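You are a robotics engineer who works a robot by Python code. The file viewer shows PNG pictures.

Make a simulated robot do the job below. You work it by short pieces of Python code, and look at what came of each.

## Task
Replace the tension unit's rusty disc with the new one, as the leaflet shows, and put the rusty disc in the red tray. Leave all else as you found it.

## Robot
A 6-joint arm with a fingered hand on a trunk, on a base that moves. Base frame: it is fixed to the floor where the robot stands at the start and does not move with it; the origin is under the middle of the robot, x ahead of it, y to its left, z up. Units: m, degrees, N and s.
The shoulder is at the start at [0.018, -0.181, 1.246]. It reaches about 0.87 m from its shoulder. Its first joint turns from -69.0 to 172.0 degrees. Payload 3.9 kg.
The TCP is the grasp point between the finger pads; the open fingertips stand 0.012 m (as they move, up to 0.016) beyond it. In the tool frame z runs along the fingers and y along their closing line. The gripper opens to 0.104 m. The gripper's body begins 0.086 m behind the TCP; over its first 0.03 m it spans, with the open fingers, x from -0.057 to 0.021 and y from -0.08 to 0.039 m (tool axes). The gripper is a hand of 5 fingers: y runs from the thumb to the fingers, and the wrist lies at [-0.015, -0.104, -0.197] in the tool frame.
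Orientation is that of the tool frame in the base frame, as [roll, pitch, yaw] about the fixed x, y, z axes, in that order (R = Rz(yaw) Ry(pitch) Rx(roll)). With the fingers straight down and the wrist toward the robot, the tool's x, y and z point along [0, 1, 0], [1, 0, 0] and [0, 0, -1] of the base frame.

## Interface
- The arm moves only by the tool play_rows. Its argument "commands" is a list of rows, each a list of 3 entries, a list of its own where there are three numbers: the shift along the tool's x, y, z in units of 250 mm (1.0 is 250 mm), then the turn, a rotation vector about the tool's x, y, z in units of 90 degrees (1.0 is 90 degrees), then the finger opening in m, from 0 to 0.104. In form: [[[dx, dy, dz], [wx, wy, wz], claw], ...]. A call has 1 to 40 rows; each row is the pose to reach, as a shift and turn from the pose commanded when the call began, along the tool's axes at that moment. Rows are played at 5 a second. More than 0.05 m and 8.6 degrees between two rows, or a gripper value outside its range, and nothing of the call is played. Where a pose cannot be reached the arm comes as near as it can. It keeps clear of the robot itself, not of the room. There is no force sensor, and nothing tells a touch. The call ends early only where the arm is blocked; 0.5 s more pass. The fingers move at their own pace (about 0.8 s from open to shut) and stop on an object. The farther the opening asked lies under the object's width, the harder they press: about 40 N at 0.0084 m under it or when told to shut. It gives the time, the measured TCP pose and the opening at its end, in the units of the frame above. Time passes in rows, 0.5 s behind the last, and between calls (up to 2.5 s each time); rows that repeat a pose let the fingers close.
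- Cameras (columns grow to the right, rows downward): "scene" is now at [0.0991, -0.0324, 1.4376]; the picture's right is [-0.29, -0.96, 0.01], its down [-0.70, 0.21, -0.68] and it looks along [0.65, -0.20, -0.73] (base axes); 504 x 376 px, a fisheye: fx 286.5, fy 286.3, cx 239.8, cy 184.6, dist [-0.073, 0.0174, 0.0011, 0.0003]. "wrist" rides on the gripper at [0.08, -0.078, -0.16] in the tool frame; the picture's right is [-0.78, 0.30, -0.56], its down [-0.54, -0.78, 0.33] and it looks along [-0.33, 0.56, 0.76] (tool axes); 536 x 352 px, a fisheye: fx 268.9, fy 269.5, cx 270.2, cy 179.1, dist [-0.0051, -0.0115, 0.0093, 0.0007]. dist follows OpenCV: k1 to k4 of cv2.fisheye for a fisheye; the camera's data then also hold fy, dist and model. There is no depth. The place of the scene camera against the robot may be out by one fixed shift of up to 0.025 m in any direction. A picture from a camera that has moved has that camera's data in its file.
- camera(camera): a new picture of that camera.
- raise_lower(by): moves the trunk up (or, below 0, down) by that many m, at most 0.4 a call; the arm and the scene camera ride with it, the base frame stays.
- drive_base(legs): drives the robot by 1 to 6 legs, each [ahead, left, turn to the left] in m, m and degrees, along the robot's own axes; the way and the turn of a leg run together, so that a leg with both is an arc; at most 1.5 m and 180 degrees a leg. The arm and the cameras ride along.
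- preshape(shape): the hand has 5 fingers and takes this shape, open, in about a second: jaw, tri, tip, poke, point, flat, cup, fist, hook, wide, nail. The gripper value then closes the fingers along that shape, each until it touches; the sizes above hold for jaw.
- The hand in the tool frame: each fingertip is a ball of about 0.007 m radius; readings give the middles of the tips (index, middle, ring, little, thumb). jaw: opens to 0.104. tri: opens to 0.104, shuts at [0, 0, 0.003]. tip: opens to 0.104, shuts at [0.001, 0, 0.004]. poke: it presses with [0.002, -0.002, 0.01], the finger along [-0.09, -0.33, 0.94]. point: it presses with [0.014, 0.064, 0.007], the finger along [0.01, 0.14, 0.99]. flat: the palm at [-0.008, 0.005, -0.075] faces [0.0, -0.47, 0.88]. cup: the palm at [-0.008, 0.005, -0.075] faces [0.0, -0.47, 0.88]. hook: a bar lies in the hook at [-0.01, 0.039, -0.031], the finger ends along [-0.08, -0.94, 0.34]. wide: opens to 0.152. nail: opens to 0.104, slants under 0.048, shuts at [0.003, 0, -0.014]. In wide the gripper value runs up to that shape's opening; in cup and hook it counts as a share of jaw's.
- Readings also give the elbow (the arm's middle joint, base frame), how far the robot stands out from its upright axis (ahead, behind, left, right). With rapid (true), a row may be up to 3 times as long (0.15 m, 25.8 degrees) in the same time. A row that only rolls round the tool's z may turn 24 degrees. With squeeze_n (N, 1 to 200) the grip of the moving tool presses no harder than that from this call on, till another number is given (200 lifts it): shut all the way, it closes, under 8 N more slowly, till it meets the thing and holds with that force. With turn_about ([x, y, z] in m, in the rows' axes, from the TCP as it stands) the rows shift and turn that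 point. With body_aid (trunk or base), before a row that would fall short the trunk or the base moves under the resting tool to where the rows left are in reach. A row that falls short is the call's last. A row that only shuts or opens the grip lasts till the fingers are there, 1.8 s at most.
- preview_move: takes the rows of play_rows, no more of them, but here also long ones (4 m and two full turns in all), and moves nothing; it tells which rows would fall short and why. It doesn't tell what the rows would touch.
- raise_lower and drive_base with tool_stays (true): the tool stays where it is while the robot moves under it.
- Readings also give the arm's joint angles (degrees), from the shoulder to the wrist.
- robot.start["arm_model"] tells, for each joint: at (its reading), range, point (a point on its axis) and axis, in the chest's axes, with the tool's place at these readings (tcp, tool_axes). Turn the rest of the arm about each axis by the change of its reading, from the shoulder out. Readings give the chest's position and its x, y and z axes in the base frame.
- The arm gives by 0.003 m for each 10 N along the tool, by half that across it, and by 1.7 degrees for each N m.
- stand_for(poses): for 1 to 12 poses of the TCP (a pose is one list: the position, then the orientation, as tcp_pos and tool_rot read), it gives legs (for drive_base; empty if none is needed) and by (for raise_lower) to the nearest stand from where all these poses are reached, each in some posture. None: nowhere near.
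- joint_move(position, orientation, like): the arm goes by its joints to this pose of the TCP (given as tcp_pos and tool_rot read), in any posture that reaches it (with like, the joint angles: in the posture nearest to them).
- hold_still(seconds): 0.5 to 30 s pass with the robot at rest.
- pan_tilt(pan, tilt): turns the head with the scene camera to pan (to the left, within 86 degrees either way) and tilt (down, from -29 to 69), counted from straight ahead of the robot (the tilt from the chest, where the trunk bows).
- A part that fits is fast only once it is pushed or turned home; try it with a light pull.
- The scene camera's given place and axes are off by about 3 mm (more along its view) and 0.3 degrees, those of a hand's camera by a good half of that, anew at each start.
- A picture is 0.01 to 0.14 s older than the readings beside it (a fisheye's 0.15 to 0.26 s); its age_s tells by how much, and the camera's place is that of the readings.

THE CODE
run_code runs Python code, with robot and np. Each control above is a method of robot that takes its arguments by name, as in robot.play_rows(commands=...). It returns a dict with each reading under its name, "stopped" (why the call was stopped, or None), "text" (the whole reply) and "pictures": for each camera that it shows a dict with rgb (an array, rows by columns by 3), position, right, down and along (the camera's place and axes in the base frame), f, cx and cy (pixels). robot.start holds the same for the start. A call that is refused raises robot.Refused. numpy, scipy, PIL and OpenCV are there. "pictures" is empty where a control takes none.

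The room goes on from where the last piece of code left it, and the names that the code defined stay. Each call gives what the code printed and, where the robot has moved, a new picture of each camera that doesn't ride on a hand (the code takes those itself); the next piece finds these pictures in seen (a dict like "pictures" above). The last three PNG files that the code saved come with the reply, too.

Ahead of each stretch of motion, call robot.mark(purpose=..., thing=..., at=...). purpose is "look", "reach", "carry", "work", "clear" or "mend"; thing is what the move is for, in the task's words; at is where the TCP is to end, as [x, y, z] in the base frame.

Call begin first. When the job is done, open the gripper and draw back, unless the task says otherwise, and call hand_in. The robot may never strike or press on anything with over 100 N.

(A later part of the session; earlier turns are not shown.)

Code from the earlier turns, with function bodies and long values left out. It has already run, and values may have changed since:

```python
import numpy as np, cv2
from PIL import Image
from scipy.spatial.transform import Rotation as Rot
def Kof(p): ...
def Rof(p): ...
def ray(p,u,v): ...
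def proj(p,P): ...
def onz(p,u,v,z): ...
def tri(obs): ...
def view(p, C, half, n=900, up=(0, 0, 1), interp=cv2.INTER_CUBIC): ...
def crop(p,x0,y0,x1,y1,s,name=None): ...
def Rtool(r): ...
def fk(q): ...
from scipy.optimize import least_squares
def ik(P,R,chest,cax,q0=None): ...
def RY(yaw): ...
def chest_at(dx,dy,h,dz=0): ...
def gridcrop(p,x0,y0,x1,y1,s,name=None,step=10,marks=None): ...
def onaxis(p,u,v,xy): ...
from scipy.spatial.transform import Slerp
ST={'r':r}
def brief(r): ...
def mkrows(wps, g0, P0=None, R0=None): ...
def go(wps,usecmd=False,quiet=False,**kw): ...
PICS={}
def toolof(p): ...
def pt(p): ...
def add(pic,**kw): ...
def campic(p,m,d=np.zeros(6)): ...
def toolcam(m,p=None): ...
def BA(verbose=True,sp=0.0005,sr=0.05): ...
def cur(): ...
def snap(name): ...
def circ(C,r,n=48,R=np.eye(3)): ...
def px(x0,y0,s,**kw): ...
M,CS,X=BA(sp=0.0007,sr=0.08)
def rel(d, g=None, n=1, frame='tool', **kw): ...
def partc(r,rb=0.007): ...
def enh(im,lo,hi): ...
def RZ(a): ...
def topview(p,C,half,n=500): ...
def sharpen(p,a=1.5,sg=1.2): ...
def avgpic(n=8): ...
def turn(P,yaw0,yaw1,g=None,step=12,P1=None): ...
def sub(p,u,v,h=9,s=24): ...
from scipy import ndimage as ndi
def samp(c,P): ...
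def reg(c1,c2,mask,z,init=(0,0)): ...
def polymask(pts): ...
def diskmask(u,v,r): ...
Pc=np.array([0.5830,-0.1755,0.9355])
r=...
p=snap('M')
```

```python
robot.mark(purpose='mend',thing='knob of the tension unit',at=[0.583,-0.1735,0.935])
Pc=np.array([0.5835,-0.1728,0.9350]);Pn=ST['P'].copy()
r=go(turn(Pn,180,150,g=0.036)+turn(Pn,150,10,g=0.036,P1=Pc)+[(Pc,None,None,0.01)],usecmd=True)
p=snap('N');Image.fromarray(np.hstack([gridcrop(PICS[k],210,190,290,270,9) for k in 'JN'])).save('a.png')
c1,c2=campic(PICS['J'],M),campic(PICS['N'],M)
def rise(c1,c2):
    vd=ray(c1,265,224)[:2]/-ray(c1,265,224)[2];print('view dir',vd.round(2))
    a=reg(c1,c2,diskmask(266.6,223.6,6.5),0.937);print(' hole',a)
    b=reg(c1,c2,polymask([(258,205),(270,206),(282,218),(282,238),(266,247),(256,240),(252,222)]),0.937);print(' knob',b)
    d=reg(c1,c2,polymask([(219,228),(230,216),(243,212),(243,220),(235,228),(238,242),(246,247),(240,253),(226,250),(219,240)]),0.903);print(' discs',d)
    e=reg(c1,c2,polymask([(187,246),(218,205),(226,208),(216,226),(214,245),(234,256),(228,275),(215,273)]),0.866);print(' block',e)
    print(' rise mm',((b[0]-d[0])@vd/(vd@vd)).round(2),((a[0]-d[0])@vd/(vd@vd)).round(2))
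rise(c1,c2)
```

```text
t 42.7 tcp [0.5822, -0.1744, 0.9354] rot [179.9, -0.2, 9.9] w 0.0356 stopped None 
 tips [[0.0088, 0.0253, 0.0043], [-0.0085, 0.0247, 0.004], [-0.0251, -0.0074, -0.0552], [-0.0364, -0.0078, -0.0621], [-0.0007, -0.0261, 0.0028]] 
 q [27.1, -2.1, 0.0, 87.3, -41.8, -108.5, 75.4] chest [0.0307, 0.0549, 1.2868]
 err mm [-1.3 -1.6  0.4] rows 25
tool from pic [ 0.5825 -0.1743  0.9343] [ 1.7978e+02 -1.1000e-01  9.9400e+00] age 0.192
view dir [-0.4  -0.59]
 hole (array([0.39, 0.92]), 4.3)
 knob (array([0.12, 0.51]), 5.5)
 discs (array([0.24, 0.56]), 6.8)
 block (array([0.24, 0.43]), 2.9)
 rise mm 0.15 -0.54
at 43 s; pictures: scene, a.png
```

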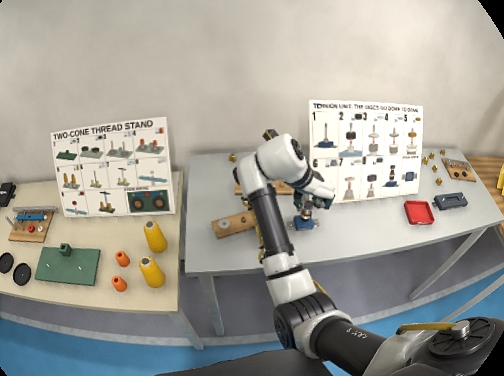

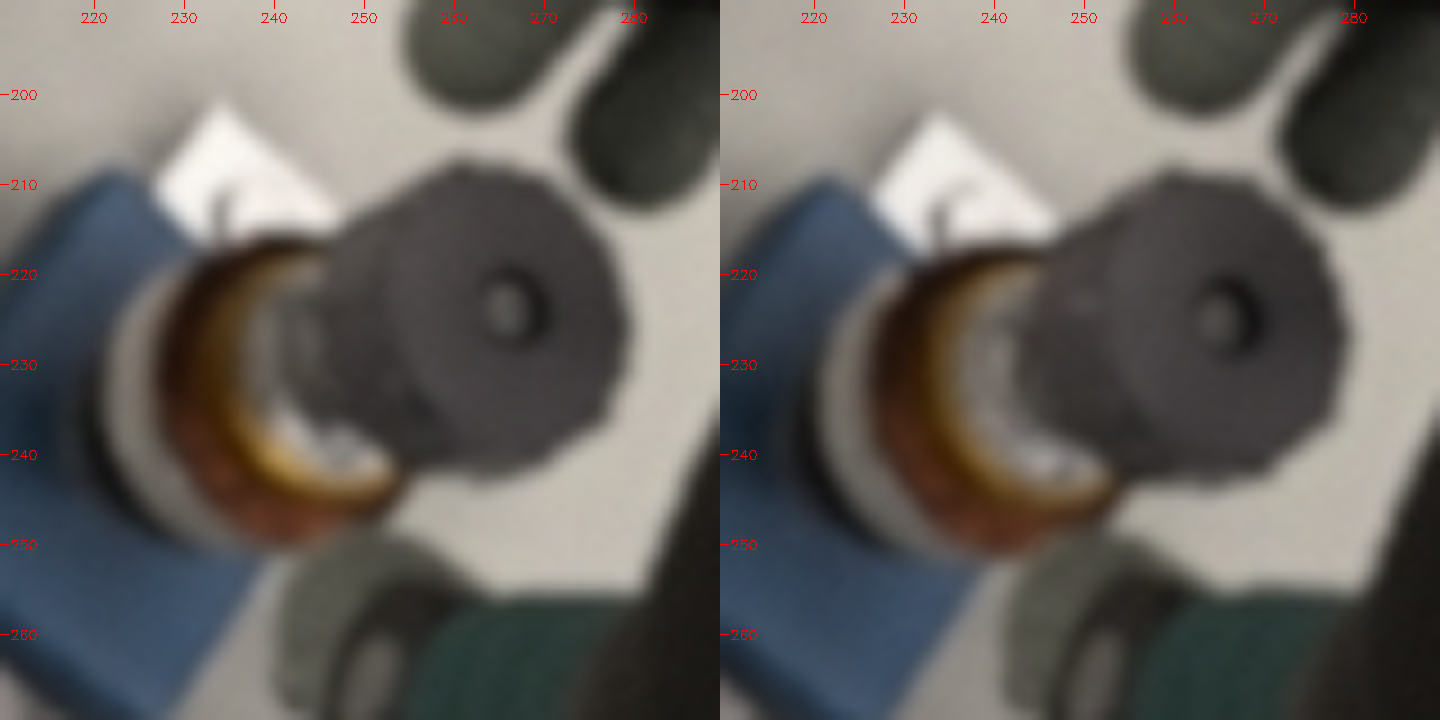

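```python
def turn(P,yaw0,yaw1,g=None,P1=None,step=8.5):
    n=int(np.ceil(abs(yaw1-yaw0)/step-1e-6));P=np.array(P,float);P1=P if P1 is None else np.array(P1,float)
    return [(P+(P1-P)*i/n,RY(yaw0+(yaw1-yaw0)*i/n),g,0.05) for i in range(1,n+1)]
def mkrows(wps,g0,P0=None,R0=None):
    if P0 is None: P0,R0=cur()
    rows=[];Pa,Ra,ga=P0,R0,g0
    for P,R,g,step in wps:
        P=np.array(P,float);R=Ra if R is None else R;g=ga if g is None else g
        ang=np.degrees(np.linalg.norm(Rot.from_matrix(Ra.T@R).as_rotvec()))
        n=max(1,int(np.ceil(np.linalg.norm(P-Pa)/step-1e-6)),int(np.ceil(ang/8.55)))
        sl=Slerp([0,1],Rot.from_matrix([Ra,R]))
        for i in range(1,n+1):
            t=i/n;Pi=Pa+(P-Pa)*t;Ri=sl(t).as_matrix()
            rows.append([(R0.T@(Pi-P0)/.25).tolist(),(Rot.from_matrix(R0.T@Ri).as_rotvec()/(np.pi/2)).tolist(),float(max(0,ga+(g-ga)*t))])
        Pa,Ra,ga=P,R,g
    return rows,Pa,Ra,ga
robot.mark(purpose='work',thing='knob of the tension unit',at=[0.583,-0.1735,0.937])
r=go([(Pc,None,0.0,0.01)]+turn(Pc,10,180,P1=Pc+[0,0,0.004]),usecmd=True,squeeze_n=15);partc(r)
p=snap('O');Image.fromarray(np.hstack([gridcrop(PICS[k],210,190,290,270,9) for k in 'LO'])).save('a.png')
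```

```text
t 48.2 tcp [0.5848, -0.1724, 0.9374] rot [-180.0, 0.4, 179.9] w 0.0166 stopped None 
 tips [[0.0085, 0.0155, 0.0041], [-0.0085, 0.013, 0.0039], [-0.0249, -0.0035, -0.066], [-0.0373, -0.0063, -0.0711], [-0.0021, -0.0176, 0.0031]] 
 q [29.6, 31.7, 0.0, 88.7, 69.2, -106.2, -66.2] chest [0.0341, 0.0524, 1.2866]
 err mm [ 1.3  0.4 -1.6] rows 21
 circle through tips: centre [ 2.2 -0.7] part dia 20.8 z [4.1 3.9 3.1]
tool from pic [ 0.5838 -0.1732  0.9371] [179.95   0.41 179.93] age 0.187
at 48 s; pictures: scene, a.png
```

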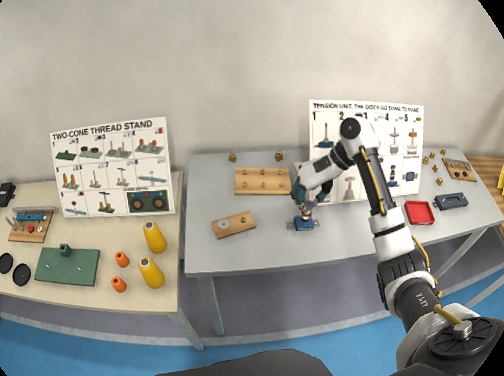

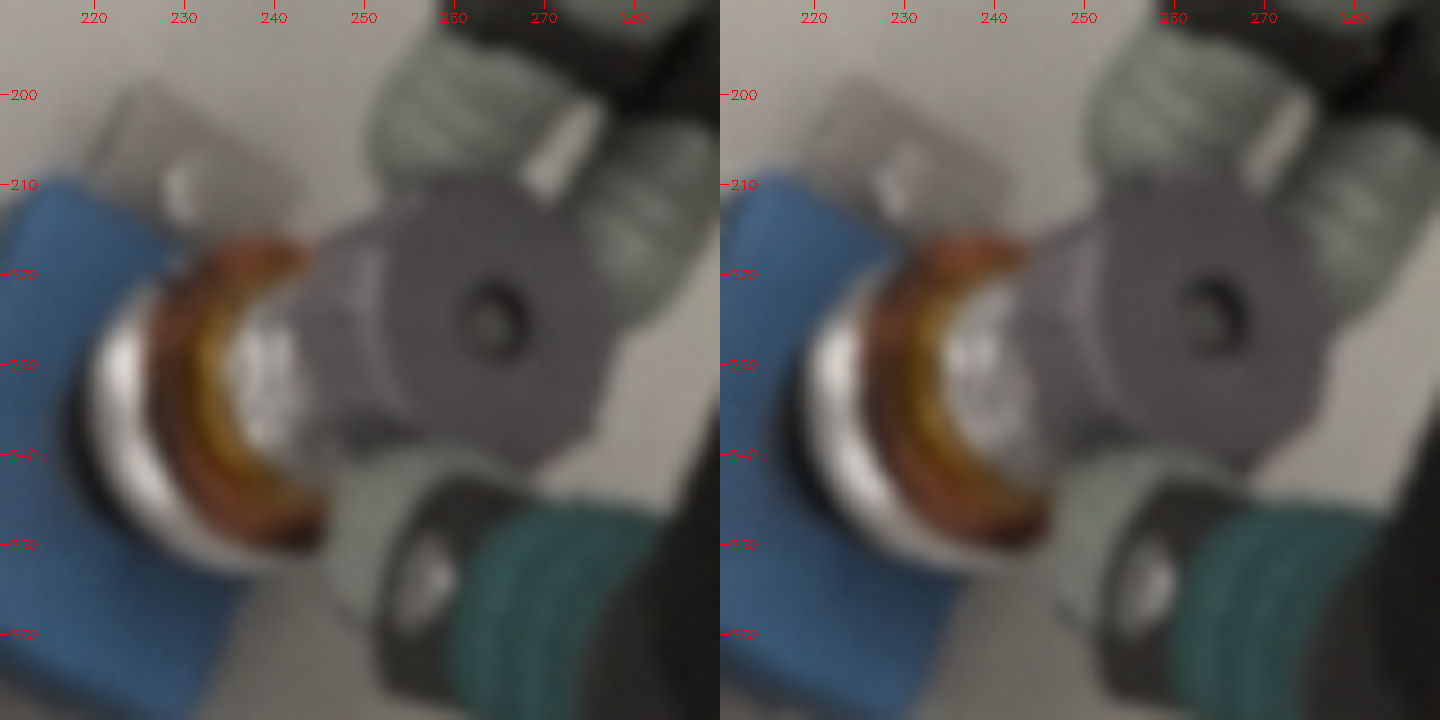

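```python
def rise180(a,b):
    c1,c2=campic(PICS[a],M),campic(PICS[b],M);vd=ray(c1,265,224)[:2]/-ray(c1,265,224)[2]
    k=reg(c1,c2,polymask([(274,226),(282,227),(279,238),(271,236)])|polymask([(244,212),(250,210),(252,216),(246,221)])|polymask([(250,216),(256,216),(256,230),(250,230)]),0.937)
    d=reg(c1,c2,polymask([(217,228),(225,217),(232,213),(241,212),(239,218),(232,224),(231,238),(236,248),(232,254),(219,244)]),0.903)
    print(a,b,k,d,'rise',((k[0]-d[0])@vd/(vd@vd)).round(2))
rise180('I','L');rise180('L','O');rise180('I','O')
Image.fromarray(np.hstack([enh(sub(PICS[k],*uv),15,110) for k,uv in (('I',(265.5,223.7)),('L',(264.4,225.3)),('O',(264.5,225)))])).save('a.png')
```

```text
I L (array([ 0.09, -0.2 ]), 6.8) (array([ 0.07, -0.59]), 4.8) rise 0.41
L O (array([1.1 , 1.78]), 2.8) (array([0.63, 1.45]), 4.2) rise 0.79
I O (array([1.17, 1.48]), 6.2) (array([0.69, 0.84]), 4.5) rise 1.12
at 48 s; pictures: a.png
```

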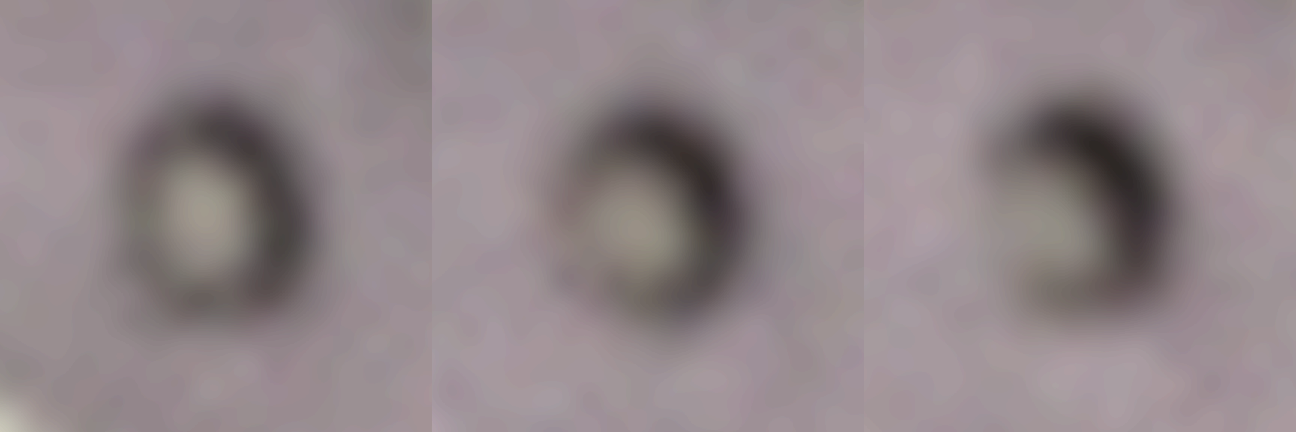

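```python
def rollrows(P,yaw0,yaw1,g,step=12):
    n=int(np.ceil(abs(yaw1-yaw0)/step-1e-6));return [(np.array(P,float),RY(yaw0+(yaw1-yaw0)*i/n),g) for i in range(1,n+1)]
def play(seq,quiet=False,**kw):
    P0,R0=ST['P'],ST['R'];rows=[];prev=np.zeros(3)
    for P,R,g in seq:
        rv=Rot.from_matrix(R0.T@R).as_rotvec()
        if np.linalg.norm(rv)>2.5:
            alt=rv-2*np.pi*rv/np.linalg.norm(rv)
            if np.linalg.norm(alt-prev)<np.linalg.norm(rv-prev): rv=alt
        prev=rv
        rows.append([(R0.T@(P-P0)/.25).round(7).tolist(),(rv/(np.pi/2)).round(7).tolist(),float(g)])
    r=robot.play_rows(commands=rows,**kw);ST.update(r=r,P=np.array(seq[-1][0]),R=seq[-1][1],g=seq[-1][2])
    print('t',r['time'],'tcp',r['tcp_pos'],r['tool_rot'],'w',r['grip_width'],'err mm',((np.array(r['tcp_pos'])-ST['P'])*1000).round(1))
    if r['stopped']: print(r['text'])
    return r
def yawnow(): return np.degrees(np.arctan2(ST['R'][1,0],ST['R'][0,0]))%360
PX=np.array([0.5834,-0.1733]);TOT=[455]
def unscrew(zg,lo=6,hi=184):
    y0=yawnow();P=np.r_[PX,zg]
    seq=[(P,RY(y0),0.0),(P,RY(y0),0.034)]+rollrows(P,y0,lo,0.034)+[(P,RY(lo),0.0)]+rollrows(P,lo,hi,0.0)+[(P+[0,0,0.005],RY(hi),0.0)]
    r=play(seq,squeeze_n=15);partc(r);TOT[0]+=hi-lo;print('total',TOT[0]);return r
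robot.mark(purpose='work',thing='knob of the tension unit',at=[0.583,-0.1735,0.940])
unscrew(0.9362)
p=snap('U1');Image.fromarray(np.hstack([gridcrop(PICS[k],210,190,290,270,9) for k in ('O','U1')])).save('a.png')
```

```text
t 56.9 tcp [0.5859, -0.1737, 0.9367] [-180.0, 1.0, -175.8] w 0.0157 err mm [ 2.5 -0.4 -4.5]
 circle through tips: centre [ 3.3 -0.7] part dia 20.0 z [4.1 2.7 2.9]
total 633
tool from pic [ 0.5846 -0.1724  0.9374] [ 179.94    0.99 -175.75] age 0.184
at 57 s; pictures: scene, a.png
```

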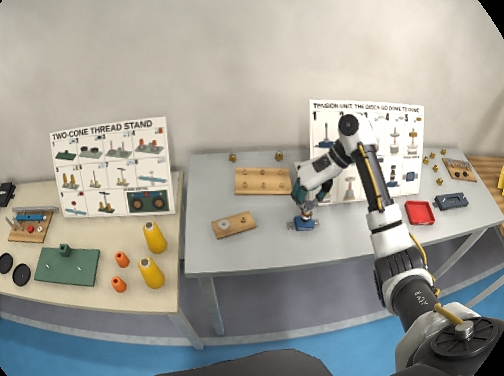

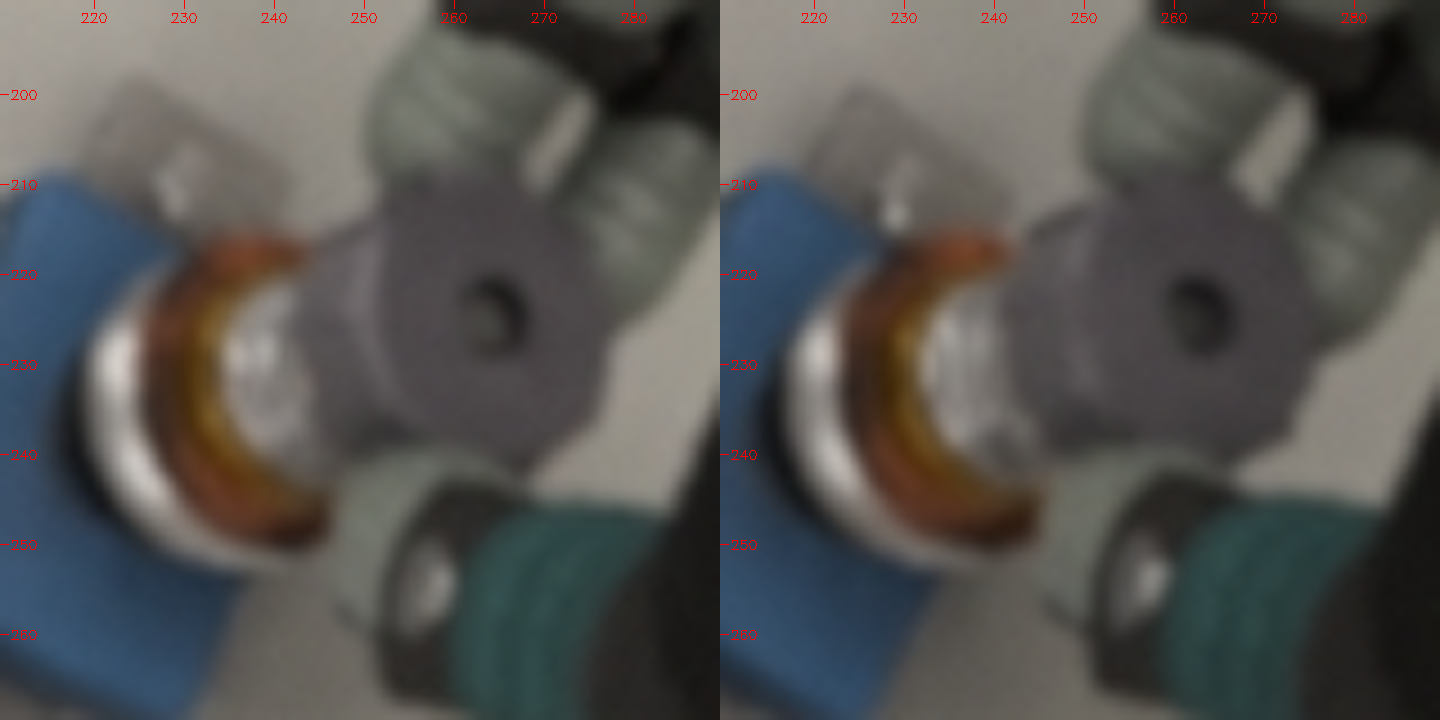

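```python
PX=np.array([0.5828,-0.1735]);names=[]
def zgrip(): return 0.9348+TOT[0]/360*0.0011
for i in range(3):
    unscrew(zgrip());nm='U%d'%TOT[0];p=snap(nm);names.append(nm)
    ez=(cur()[0][2]-ST['P'][2])*1e3;print('ez',round(ez,1))
    if ez>-2.3: break
Image.fromarray(np.hstack([gridcrop(PICS[k],210,190,290,270,6) for k in names])).save('a.png')
```

```text
t 65.5 tcp [0.586, -0.1722, 0.9388] [179.8, 0.8, -175.7] w 0.0166 err mm [ 3.2  1.3 -2.9]
 circle through tips: centre [ 2.3 -1.1] part dia 21.4 z [4.1 2.7 2.4]
total 811
tool from pic [ 0.5842 -0.1722  0.9377] [ 179.84    0.85 -175.76] age 0.185
ez -3.5
t 73.9 tcp [0.5831, -0.1736, 0.9389] [179.9, 0.5, -175.9] w 0.0153 err mm [ 0.3 -0.1 -3.4]
 circle through tips: centre [ 1.3 -0.1] part dia 20.4 z [4.1 4.2 2.6]
total 989
tool from pic [ 0.5819 -0.1744  0.9385] [ 179.91    0.44 -175.8 ] age 0.186
ez -3.6
t 82.4 tcp [0.5858, -0.1749, 0.9386] [179.9, 0.6, -175.9] w 0.0167 err mm [ 3.  -1.4 -4.2]
 circle through tips: centre [ 1.9 -0.2] part dia 20.5 z [4.4 3.2 2.6]
total 1167
tool from pic [ 0.5853 -0.1741  0.938 ] [ 179.88    0.66 -175.78] age 0.17
ez -4.5
at 82 s; pictures: scene, a.png
```

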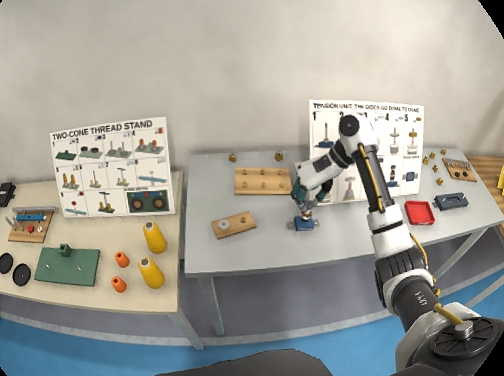

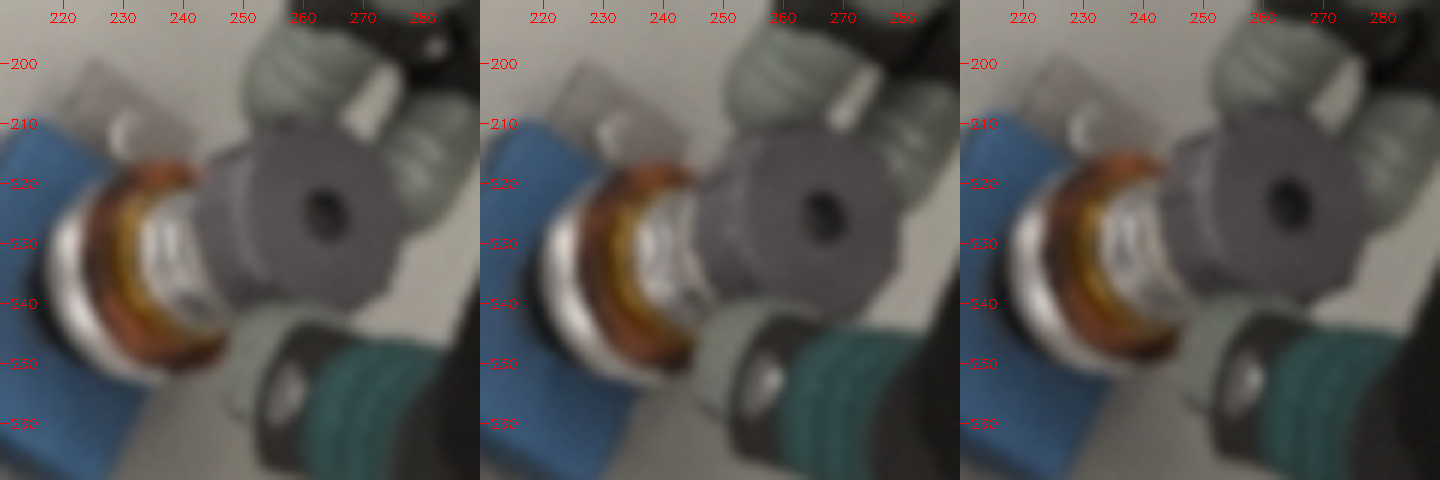

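```python
def rise2(a,b,k0=0.0):
    c1,c2=campic(PICS[a],M),campic(PICS[b],M);vd=ray(c1,265,224)[:2]/-ray(c1,265,224)[2]
    d=reg(c1,c2,polymask([(215,228),(223,217),(232,213),(239,212),(237,218),(230,224),(229,238),(234,248),(232,254),(217,244)]),0.903)
    k=reg(c1,c2,diskmask(263.8,225.3,7),0.9395,init=d[0]+vd*k0)
    x=(k[0]-d[0])@vd/(vd@vd);print(a,b,k,d,'rise',x.round(2));return x
rise2('U811','U989',.5);rise2('U811','U1167',1)
names=[]
for i in range(4):
    unscrew(zgrip());nm='U%d'%TOT[0];p=snap(nm);names.append(nm)
    ez=(cur()[0][2]-ST['P'][2])*1e3;print('ez',round(ez,1));ex=(TOT[0]-811)/360*1.0;x=rise2('U811',nm,ex)
    if ez>-2.3 or x>ex+2: break
Image.fromarray(np.hstack([gridcrop(PICS[k],210,195,290,265,5) for k in names])).save('a.png')
```

```text
U811 U989 (array([ 0.47, -0.68]), 1.8) (array([-0.31, -0.97]), 5.7) rise 1.0
U811 U1167 (array([ 1.15, -0.45]), 1.9) (array([ 0.74, -0.76]), 4.6) rise 0.69
t 91.4 tcp [0.5857, -0.1729, 0.9415] [-179.9, 0.8, -175.7] w 0.0178 err mm [ 2.9  0.6 -1.9]
 circle through tips: centre [ 4.5 -0.7] part dia 20.6 z [3.7 3.  1.4]
total 1345
tool from pic [ 0.5851 -0.1737  0.9394] [-179.93    0.93 -175.72] age 0.188
ez -2.9
U811 U1345 (array([ 0.65, -0.51]), 1.8) (array([ 0.18, -1.19]), 5.1) rise 1.14
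t 100.4 tcp [0.5846, -0.173, 0.9411] [180.0, 0.6, -175.7] w 0.0167 err mm [ 1.8  0.5 -2.8]
 circle through tips: centre [ 0.8 -0.5] part dia 21.0 z [4.2 3.7 3.3]
total 1523
tool from pic [ 0.5835 -0.1742  0.9403] [ 179.92    0.69 -175.8 ] age 0.173
ez -3.2
U811 U1523 (array([ 1.45, -0.24]), 2.5) (array([ 0.93, -1.12]), 5.2) rise 1.39
t 109.2 tcp [0.5845, -0.1731, 0.9411] [179.8, 0.5, -175.7] w 0.0186 err mm [ 1.7  0.4 -3.4]
 circle through tips: centre [1.1 0.5] part dia 19.6 z [3.1 3.7 2.2]
total 1701
tool from pic [ 0.5824 -0.1733  0.9389] [ 179.84    0.41 -175.68] age 0.191
ez -4.5
U811 U1701 (array([0.09, 0.43]), 2.6) (array([-0.65, -0.47]), 5.1) rise 1.61
t 117.9 tcp [0.5841, -0.1713, 0.9454] [-180.0, 1.1, -175.9] w 0.0155 err mm [1.3 2.2 0.4]
 circle through tips: centre [ 4.3 -2.5] part dia 20.4 z [4.5 3.7 2.7]
total 1879
tool from pic [ 0.585  -0.1725  0.946 ] [ 179.98    1.19 -175.81] age 0.176
ez 0.7
U811 U1879 (array([2.4 , 2.56]), 3.8) (array([2.13, 0.02]), 6.8) rise 2.91
at 118 s; pictures: scene, a.png
```

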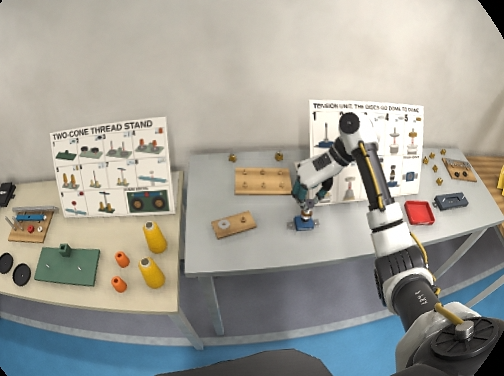

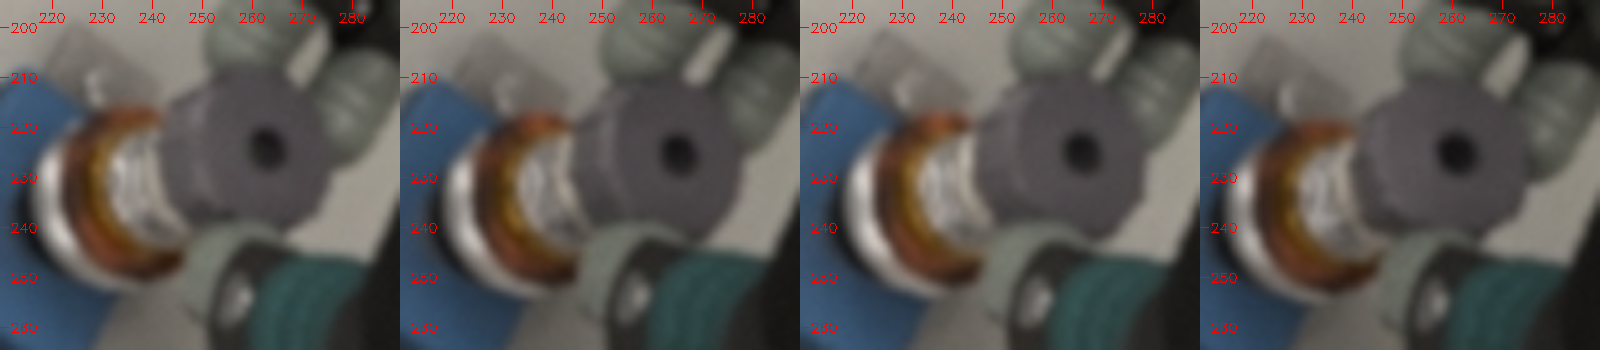

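```python
Image.fromarray(np.hstack([enh(gridcrop(PICS[k],212,190,296,270,9),10,190) for k in ('U1701','U1879')])).save('a.png')
brief(ST['r'])
p=snap('V');Image.fromarray(enh(gridcrop(p,212,190,296,270,12),10,170)).save('b.png')
```

```text
t 117.9 tcp [0.5841, -0.1713, 0.9454] rot [-180.0, 1.1, -175.9] w 0.0155 stopped None 
 tips [[0.0088, 0.0141, 0.0045], [-0.0088, 0.0087, 0.0037], [-0.0256, -0.005, -0.0662], [-0.0369, -0.0055, -0.0706], [-0.0008, -0.0189, 0.0027]] 
 q [31.3, 31.2, 0.0, 87.9, 69.7, -109.1, -69.4] chest [0.0337, 0.0534, 1.2867]
tool from pic [ 0.585  -0.1725  0.946 ] [ 179.98    1.19 -175.81] age 0.176
at 118 s; pictures: a.png, b.png
```

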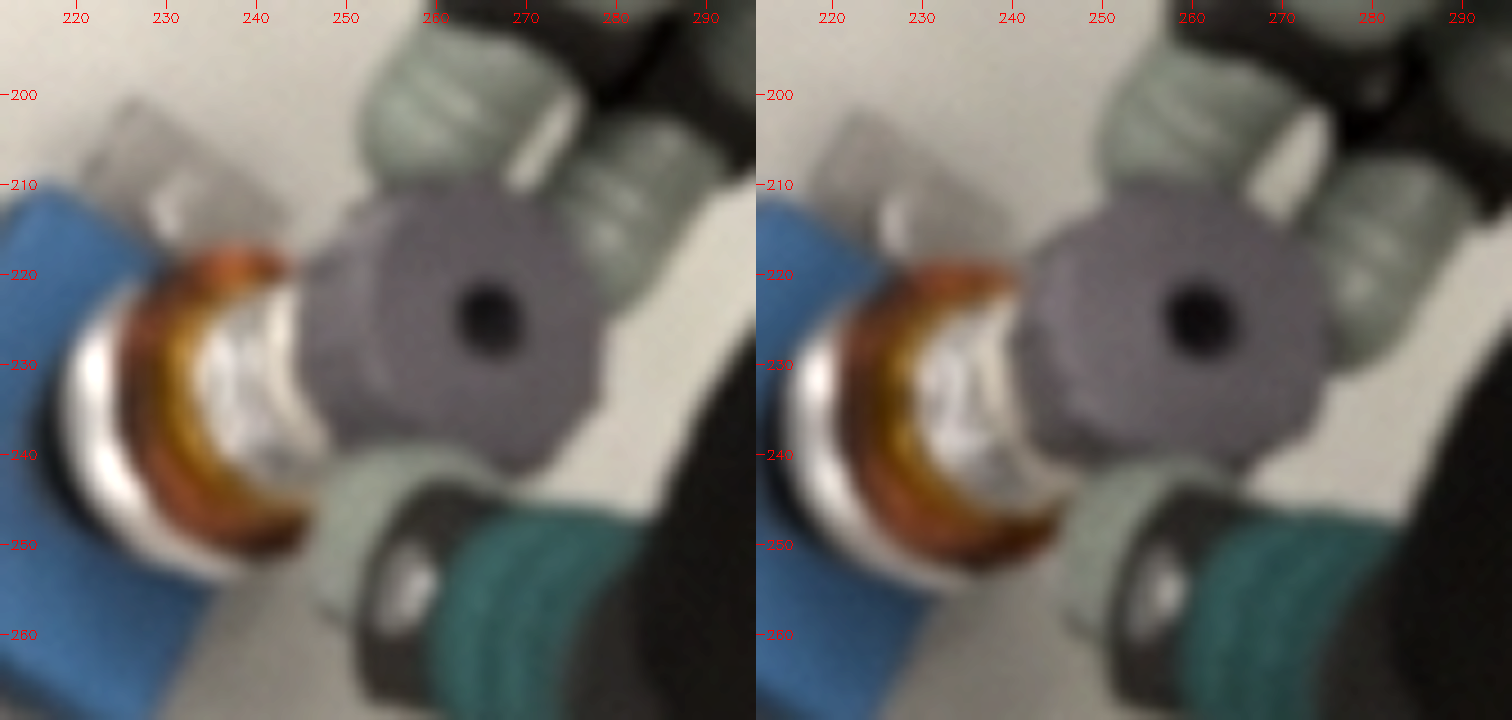

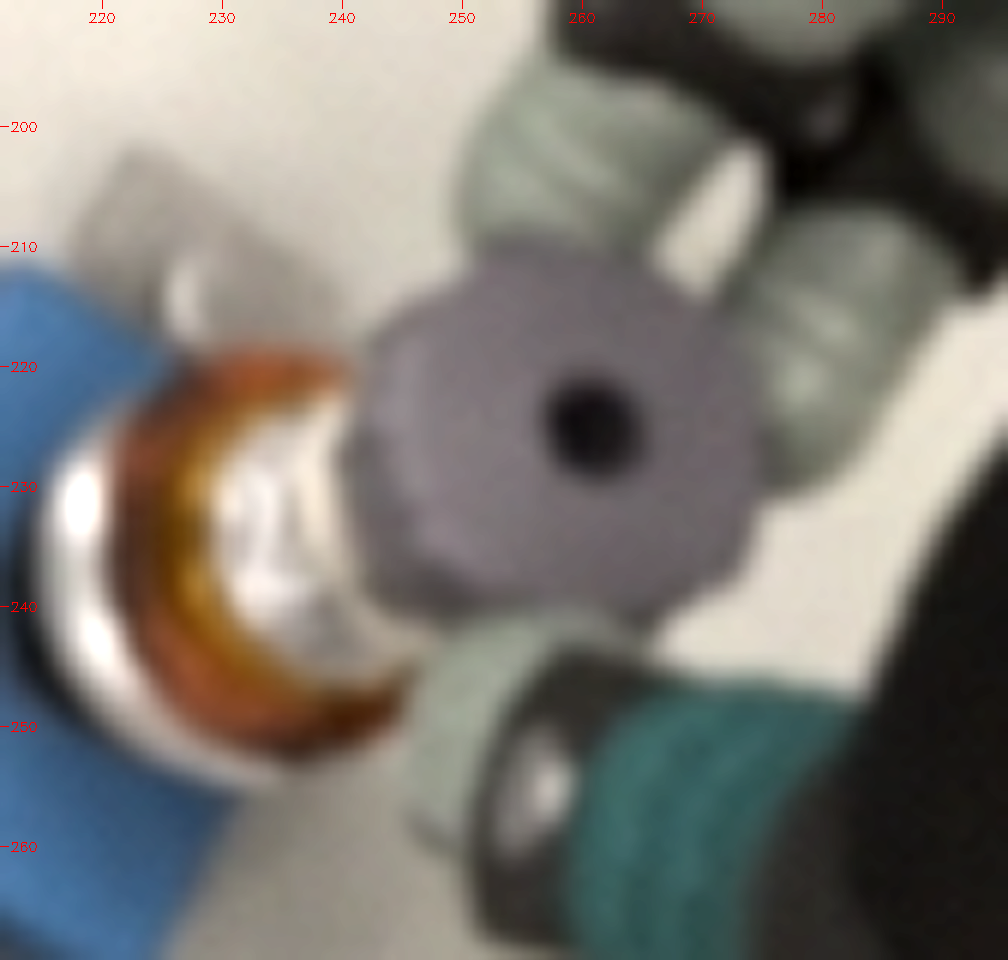

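```python
robot.mark(purpose='carry',thing='knob of the tension unit',at=[0.63,-0.15,0.965])
P=ST['P']+[0.001,0.001,0.012]
r=go([(P,None,0.0,0.006)],usecmd=True);partc(r)
p=snap('V2');Image.fromarray(enh(gridcrop(p,200,190,296,270,12),10,170)).save('a.png')
```

```text
t 119.1 tcp [0.5801, -0.1724, 0.9575] rot [-179.7, 0.1, -176.1] w 0.0156 stopped None 
 tips [[0.0095, 0.0149, 0.0039], [-0.0088, 0.0093, 0.0039], [-0.0257, -0.0035, -0.0668], [-0.0375, -0.005, -0.0711], [0.0013, -0.0192, 0.0022]] 
 q [32.2, 31.4, 0.0, 88.4, 70.2, -110.8, -67.4] chest [0.0313, 0.052, 1.2865]
 err mm [-3.7  0.1  0.5] rows 3
 circle through tips: centre [ 4.7 -2. ] part dia 21.1 z [3.9 3.9 2.2]
tool from pic [ 0.5801 -0.1728  0.9559] [-1.798e+02  1.500e-01 -1.762e+02] age 0.194
at 119 s; pictures: scene, a.png
```

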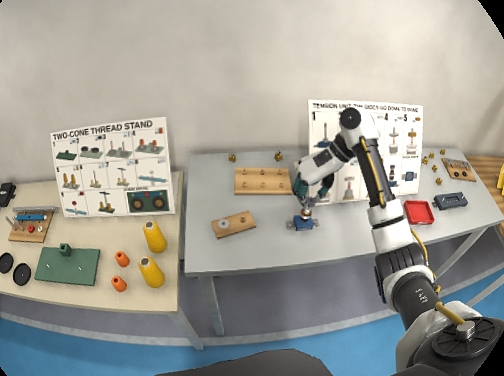

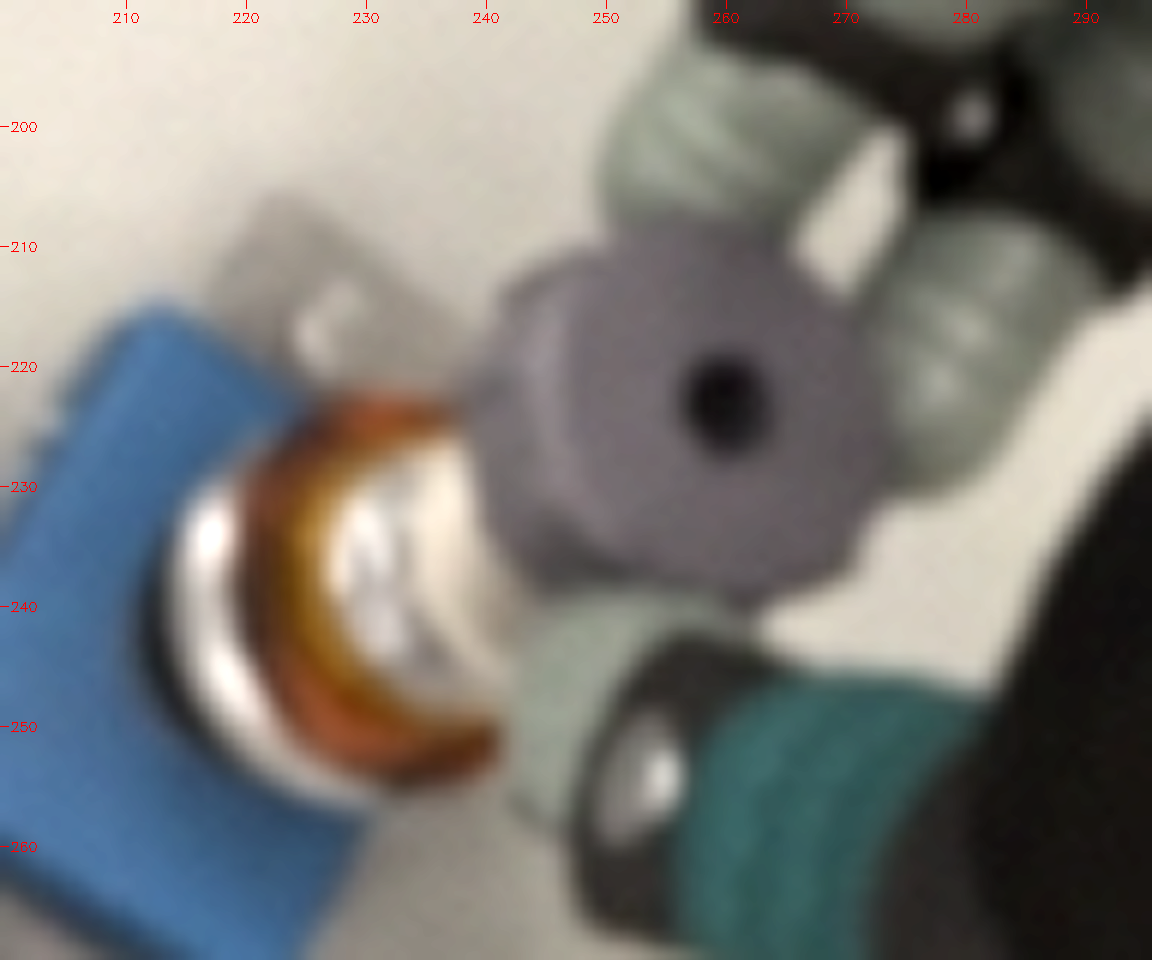

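```python
gridcrop(PICS['N'],0,70,210,260,6,'a.png')
gridcrop(PICS['E'],170,35,350,230,6,'b.png')
gridcrop(PICS['L'],180,70,380,310,5,'c.png')
```

```text
at 119 s; pictures: a.png, b.png, c.png
```

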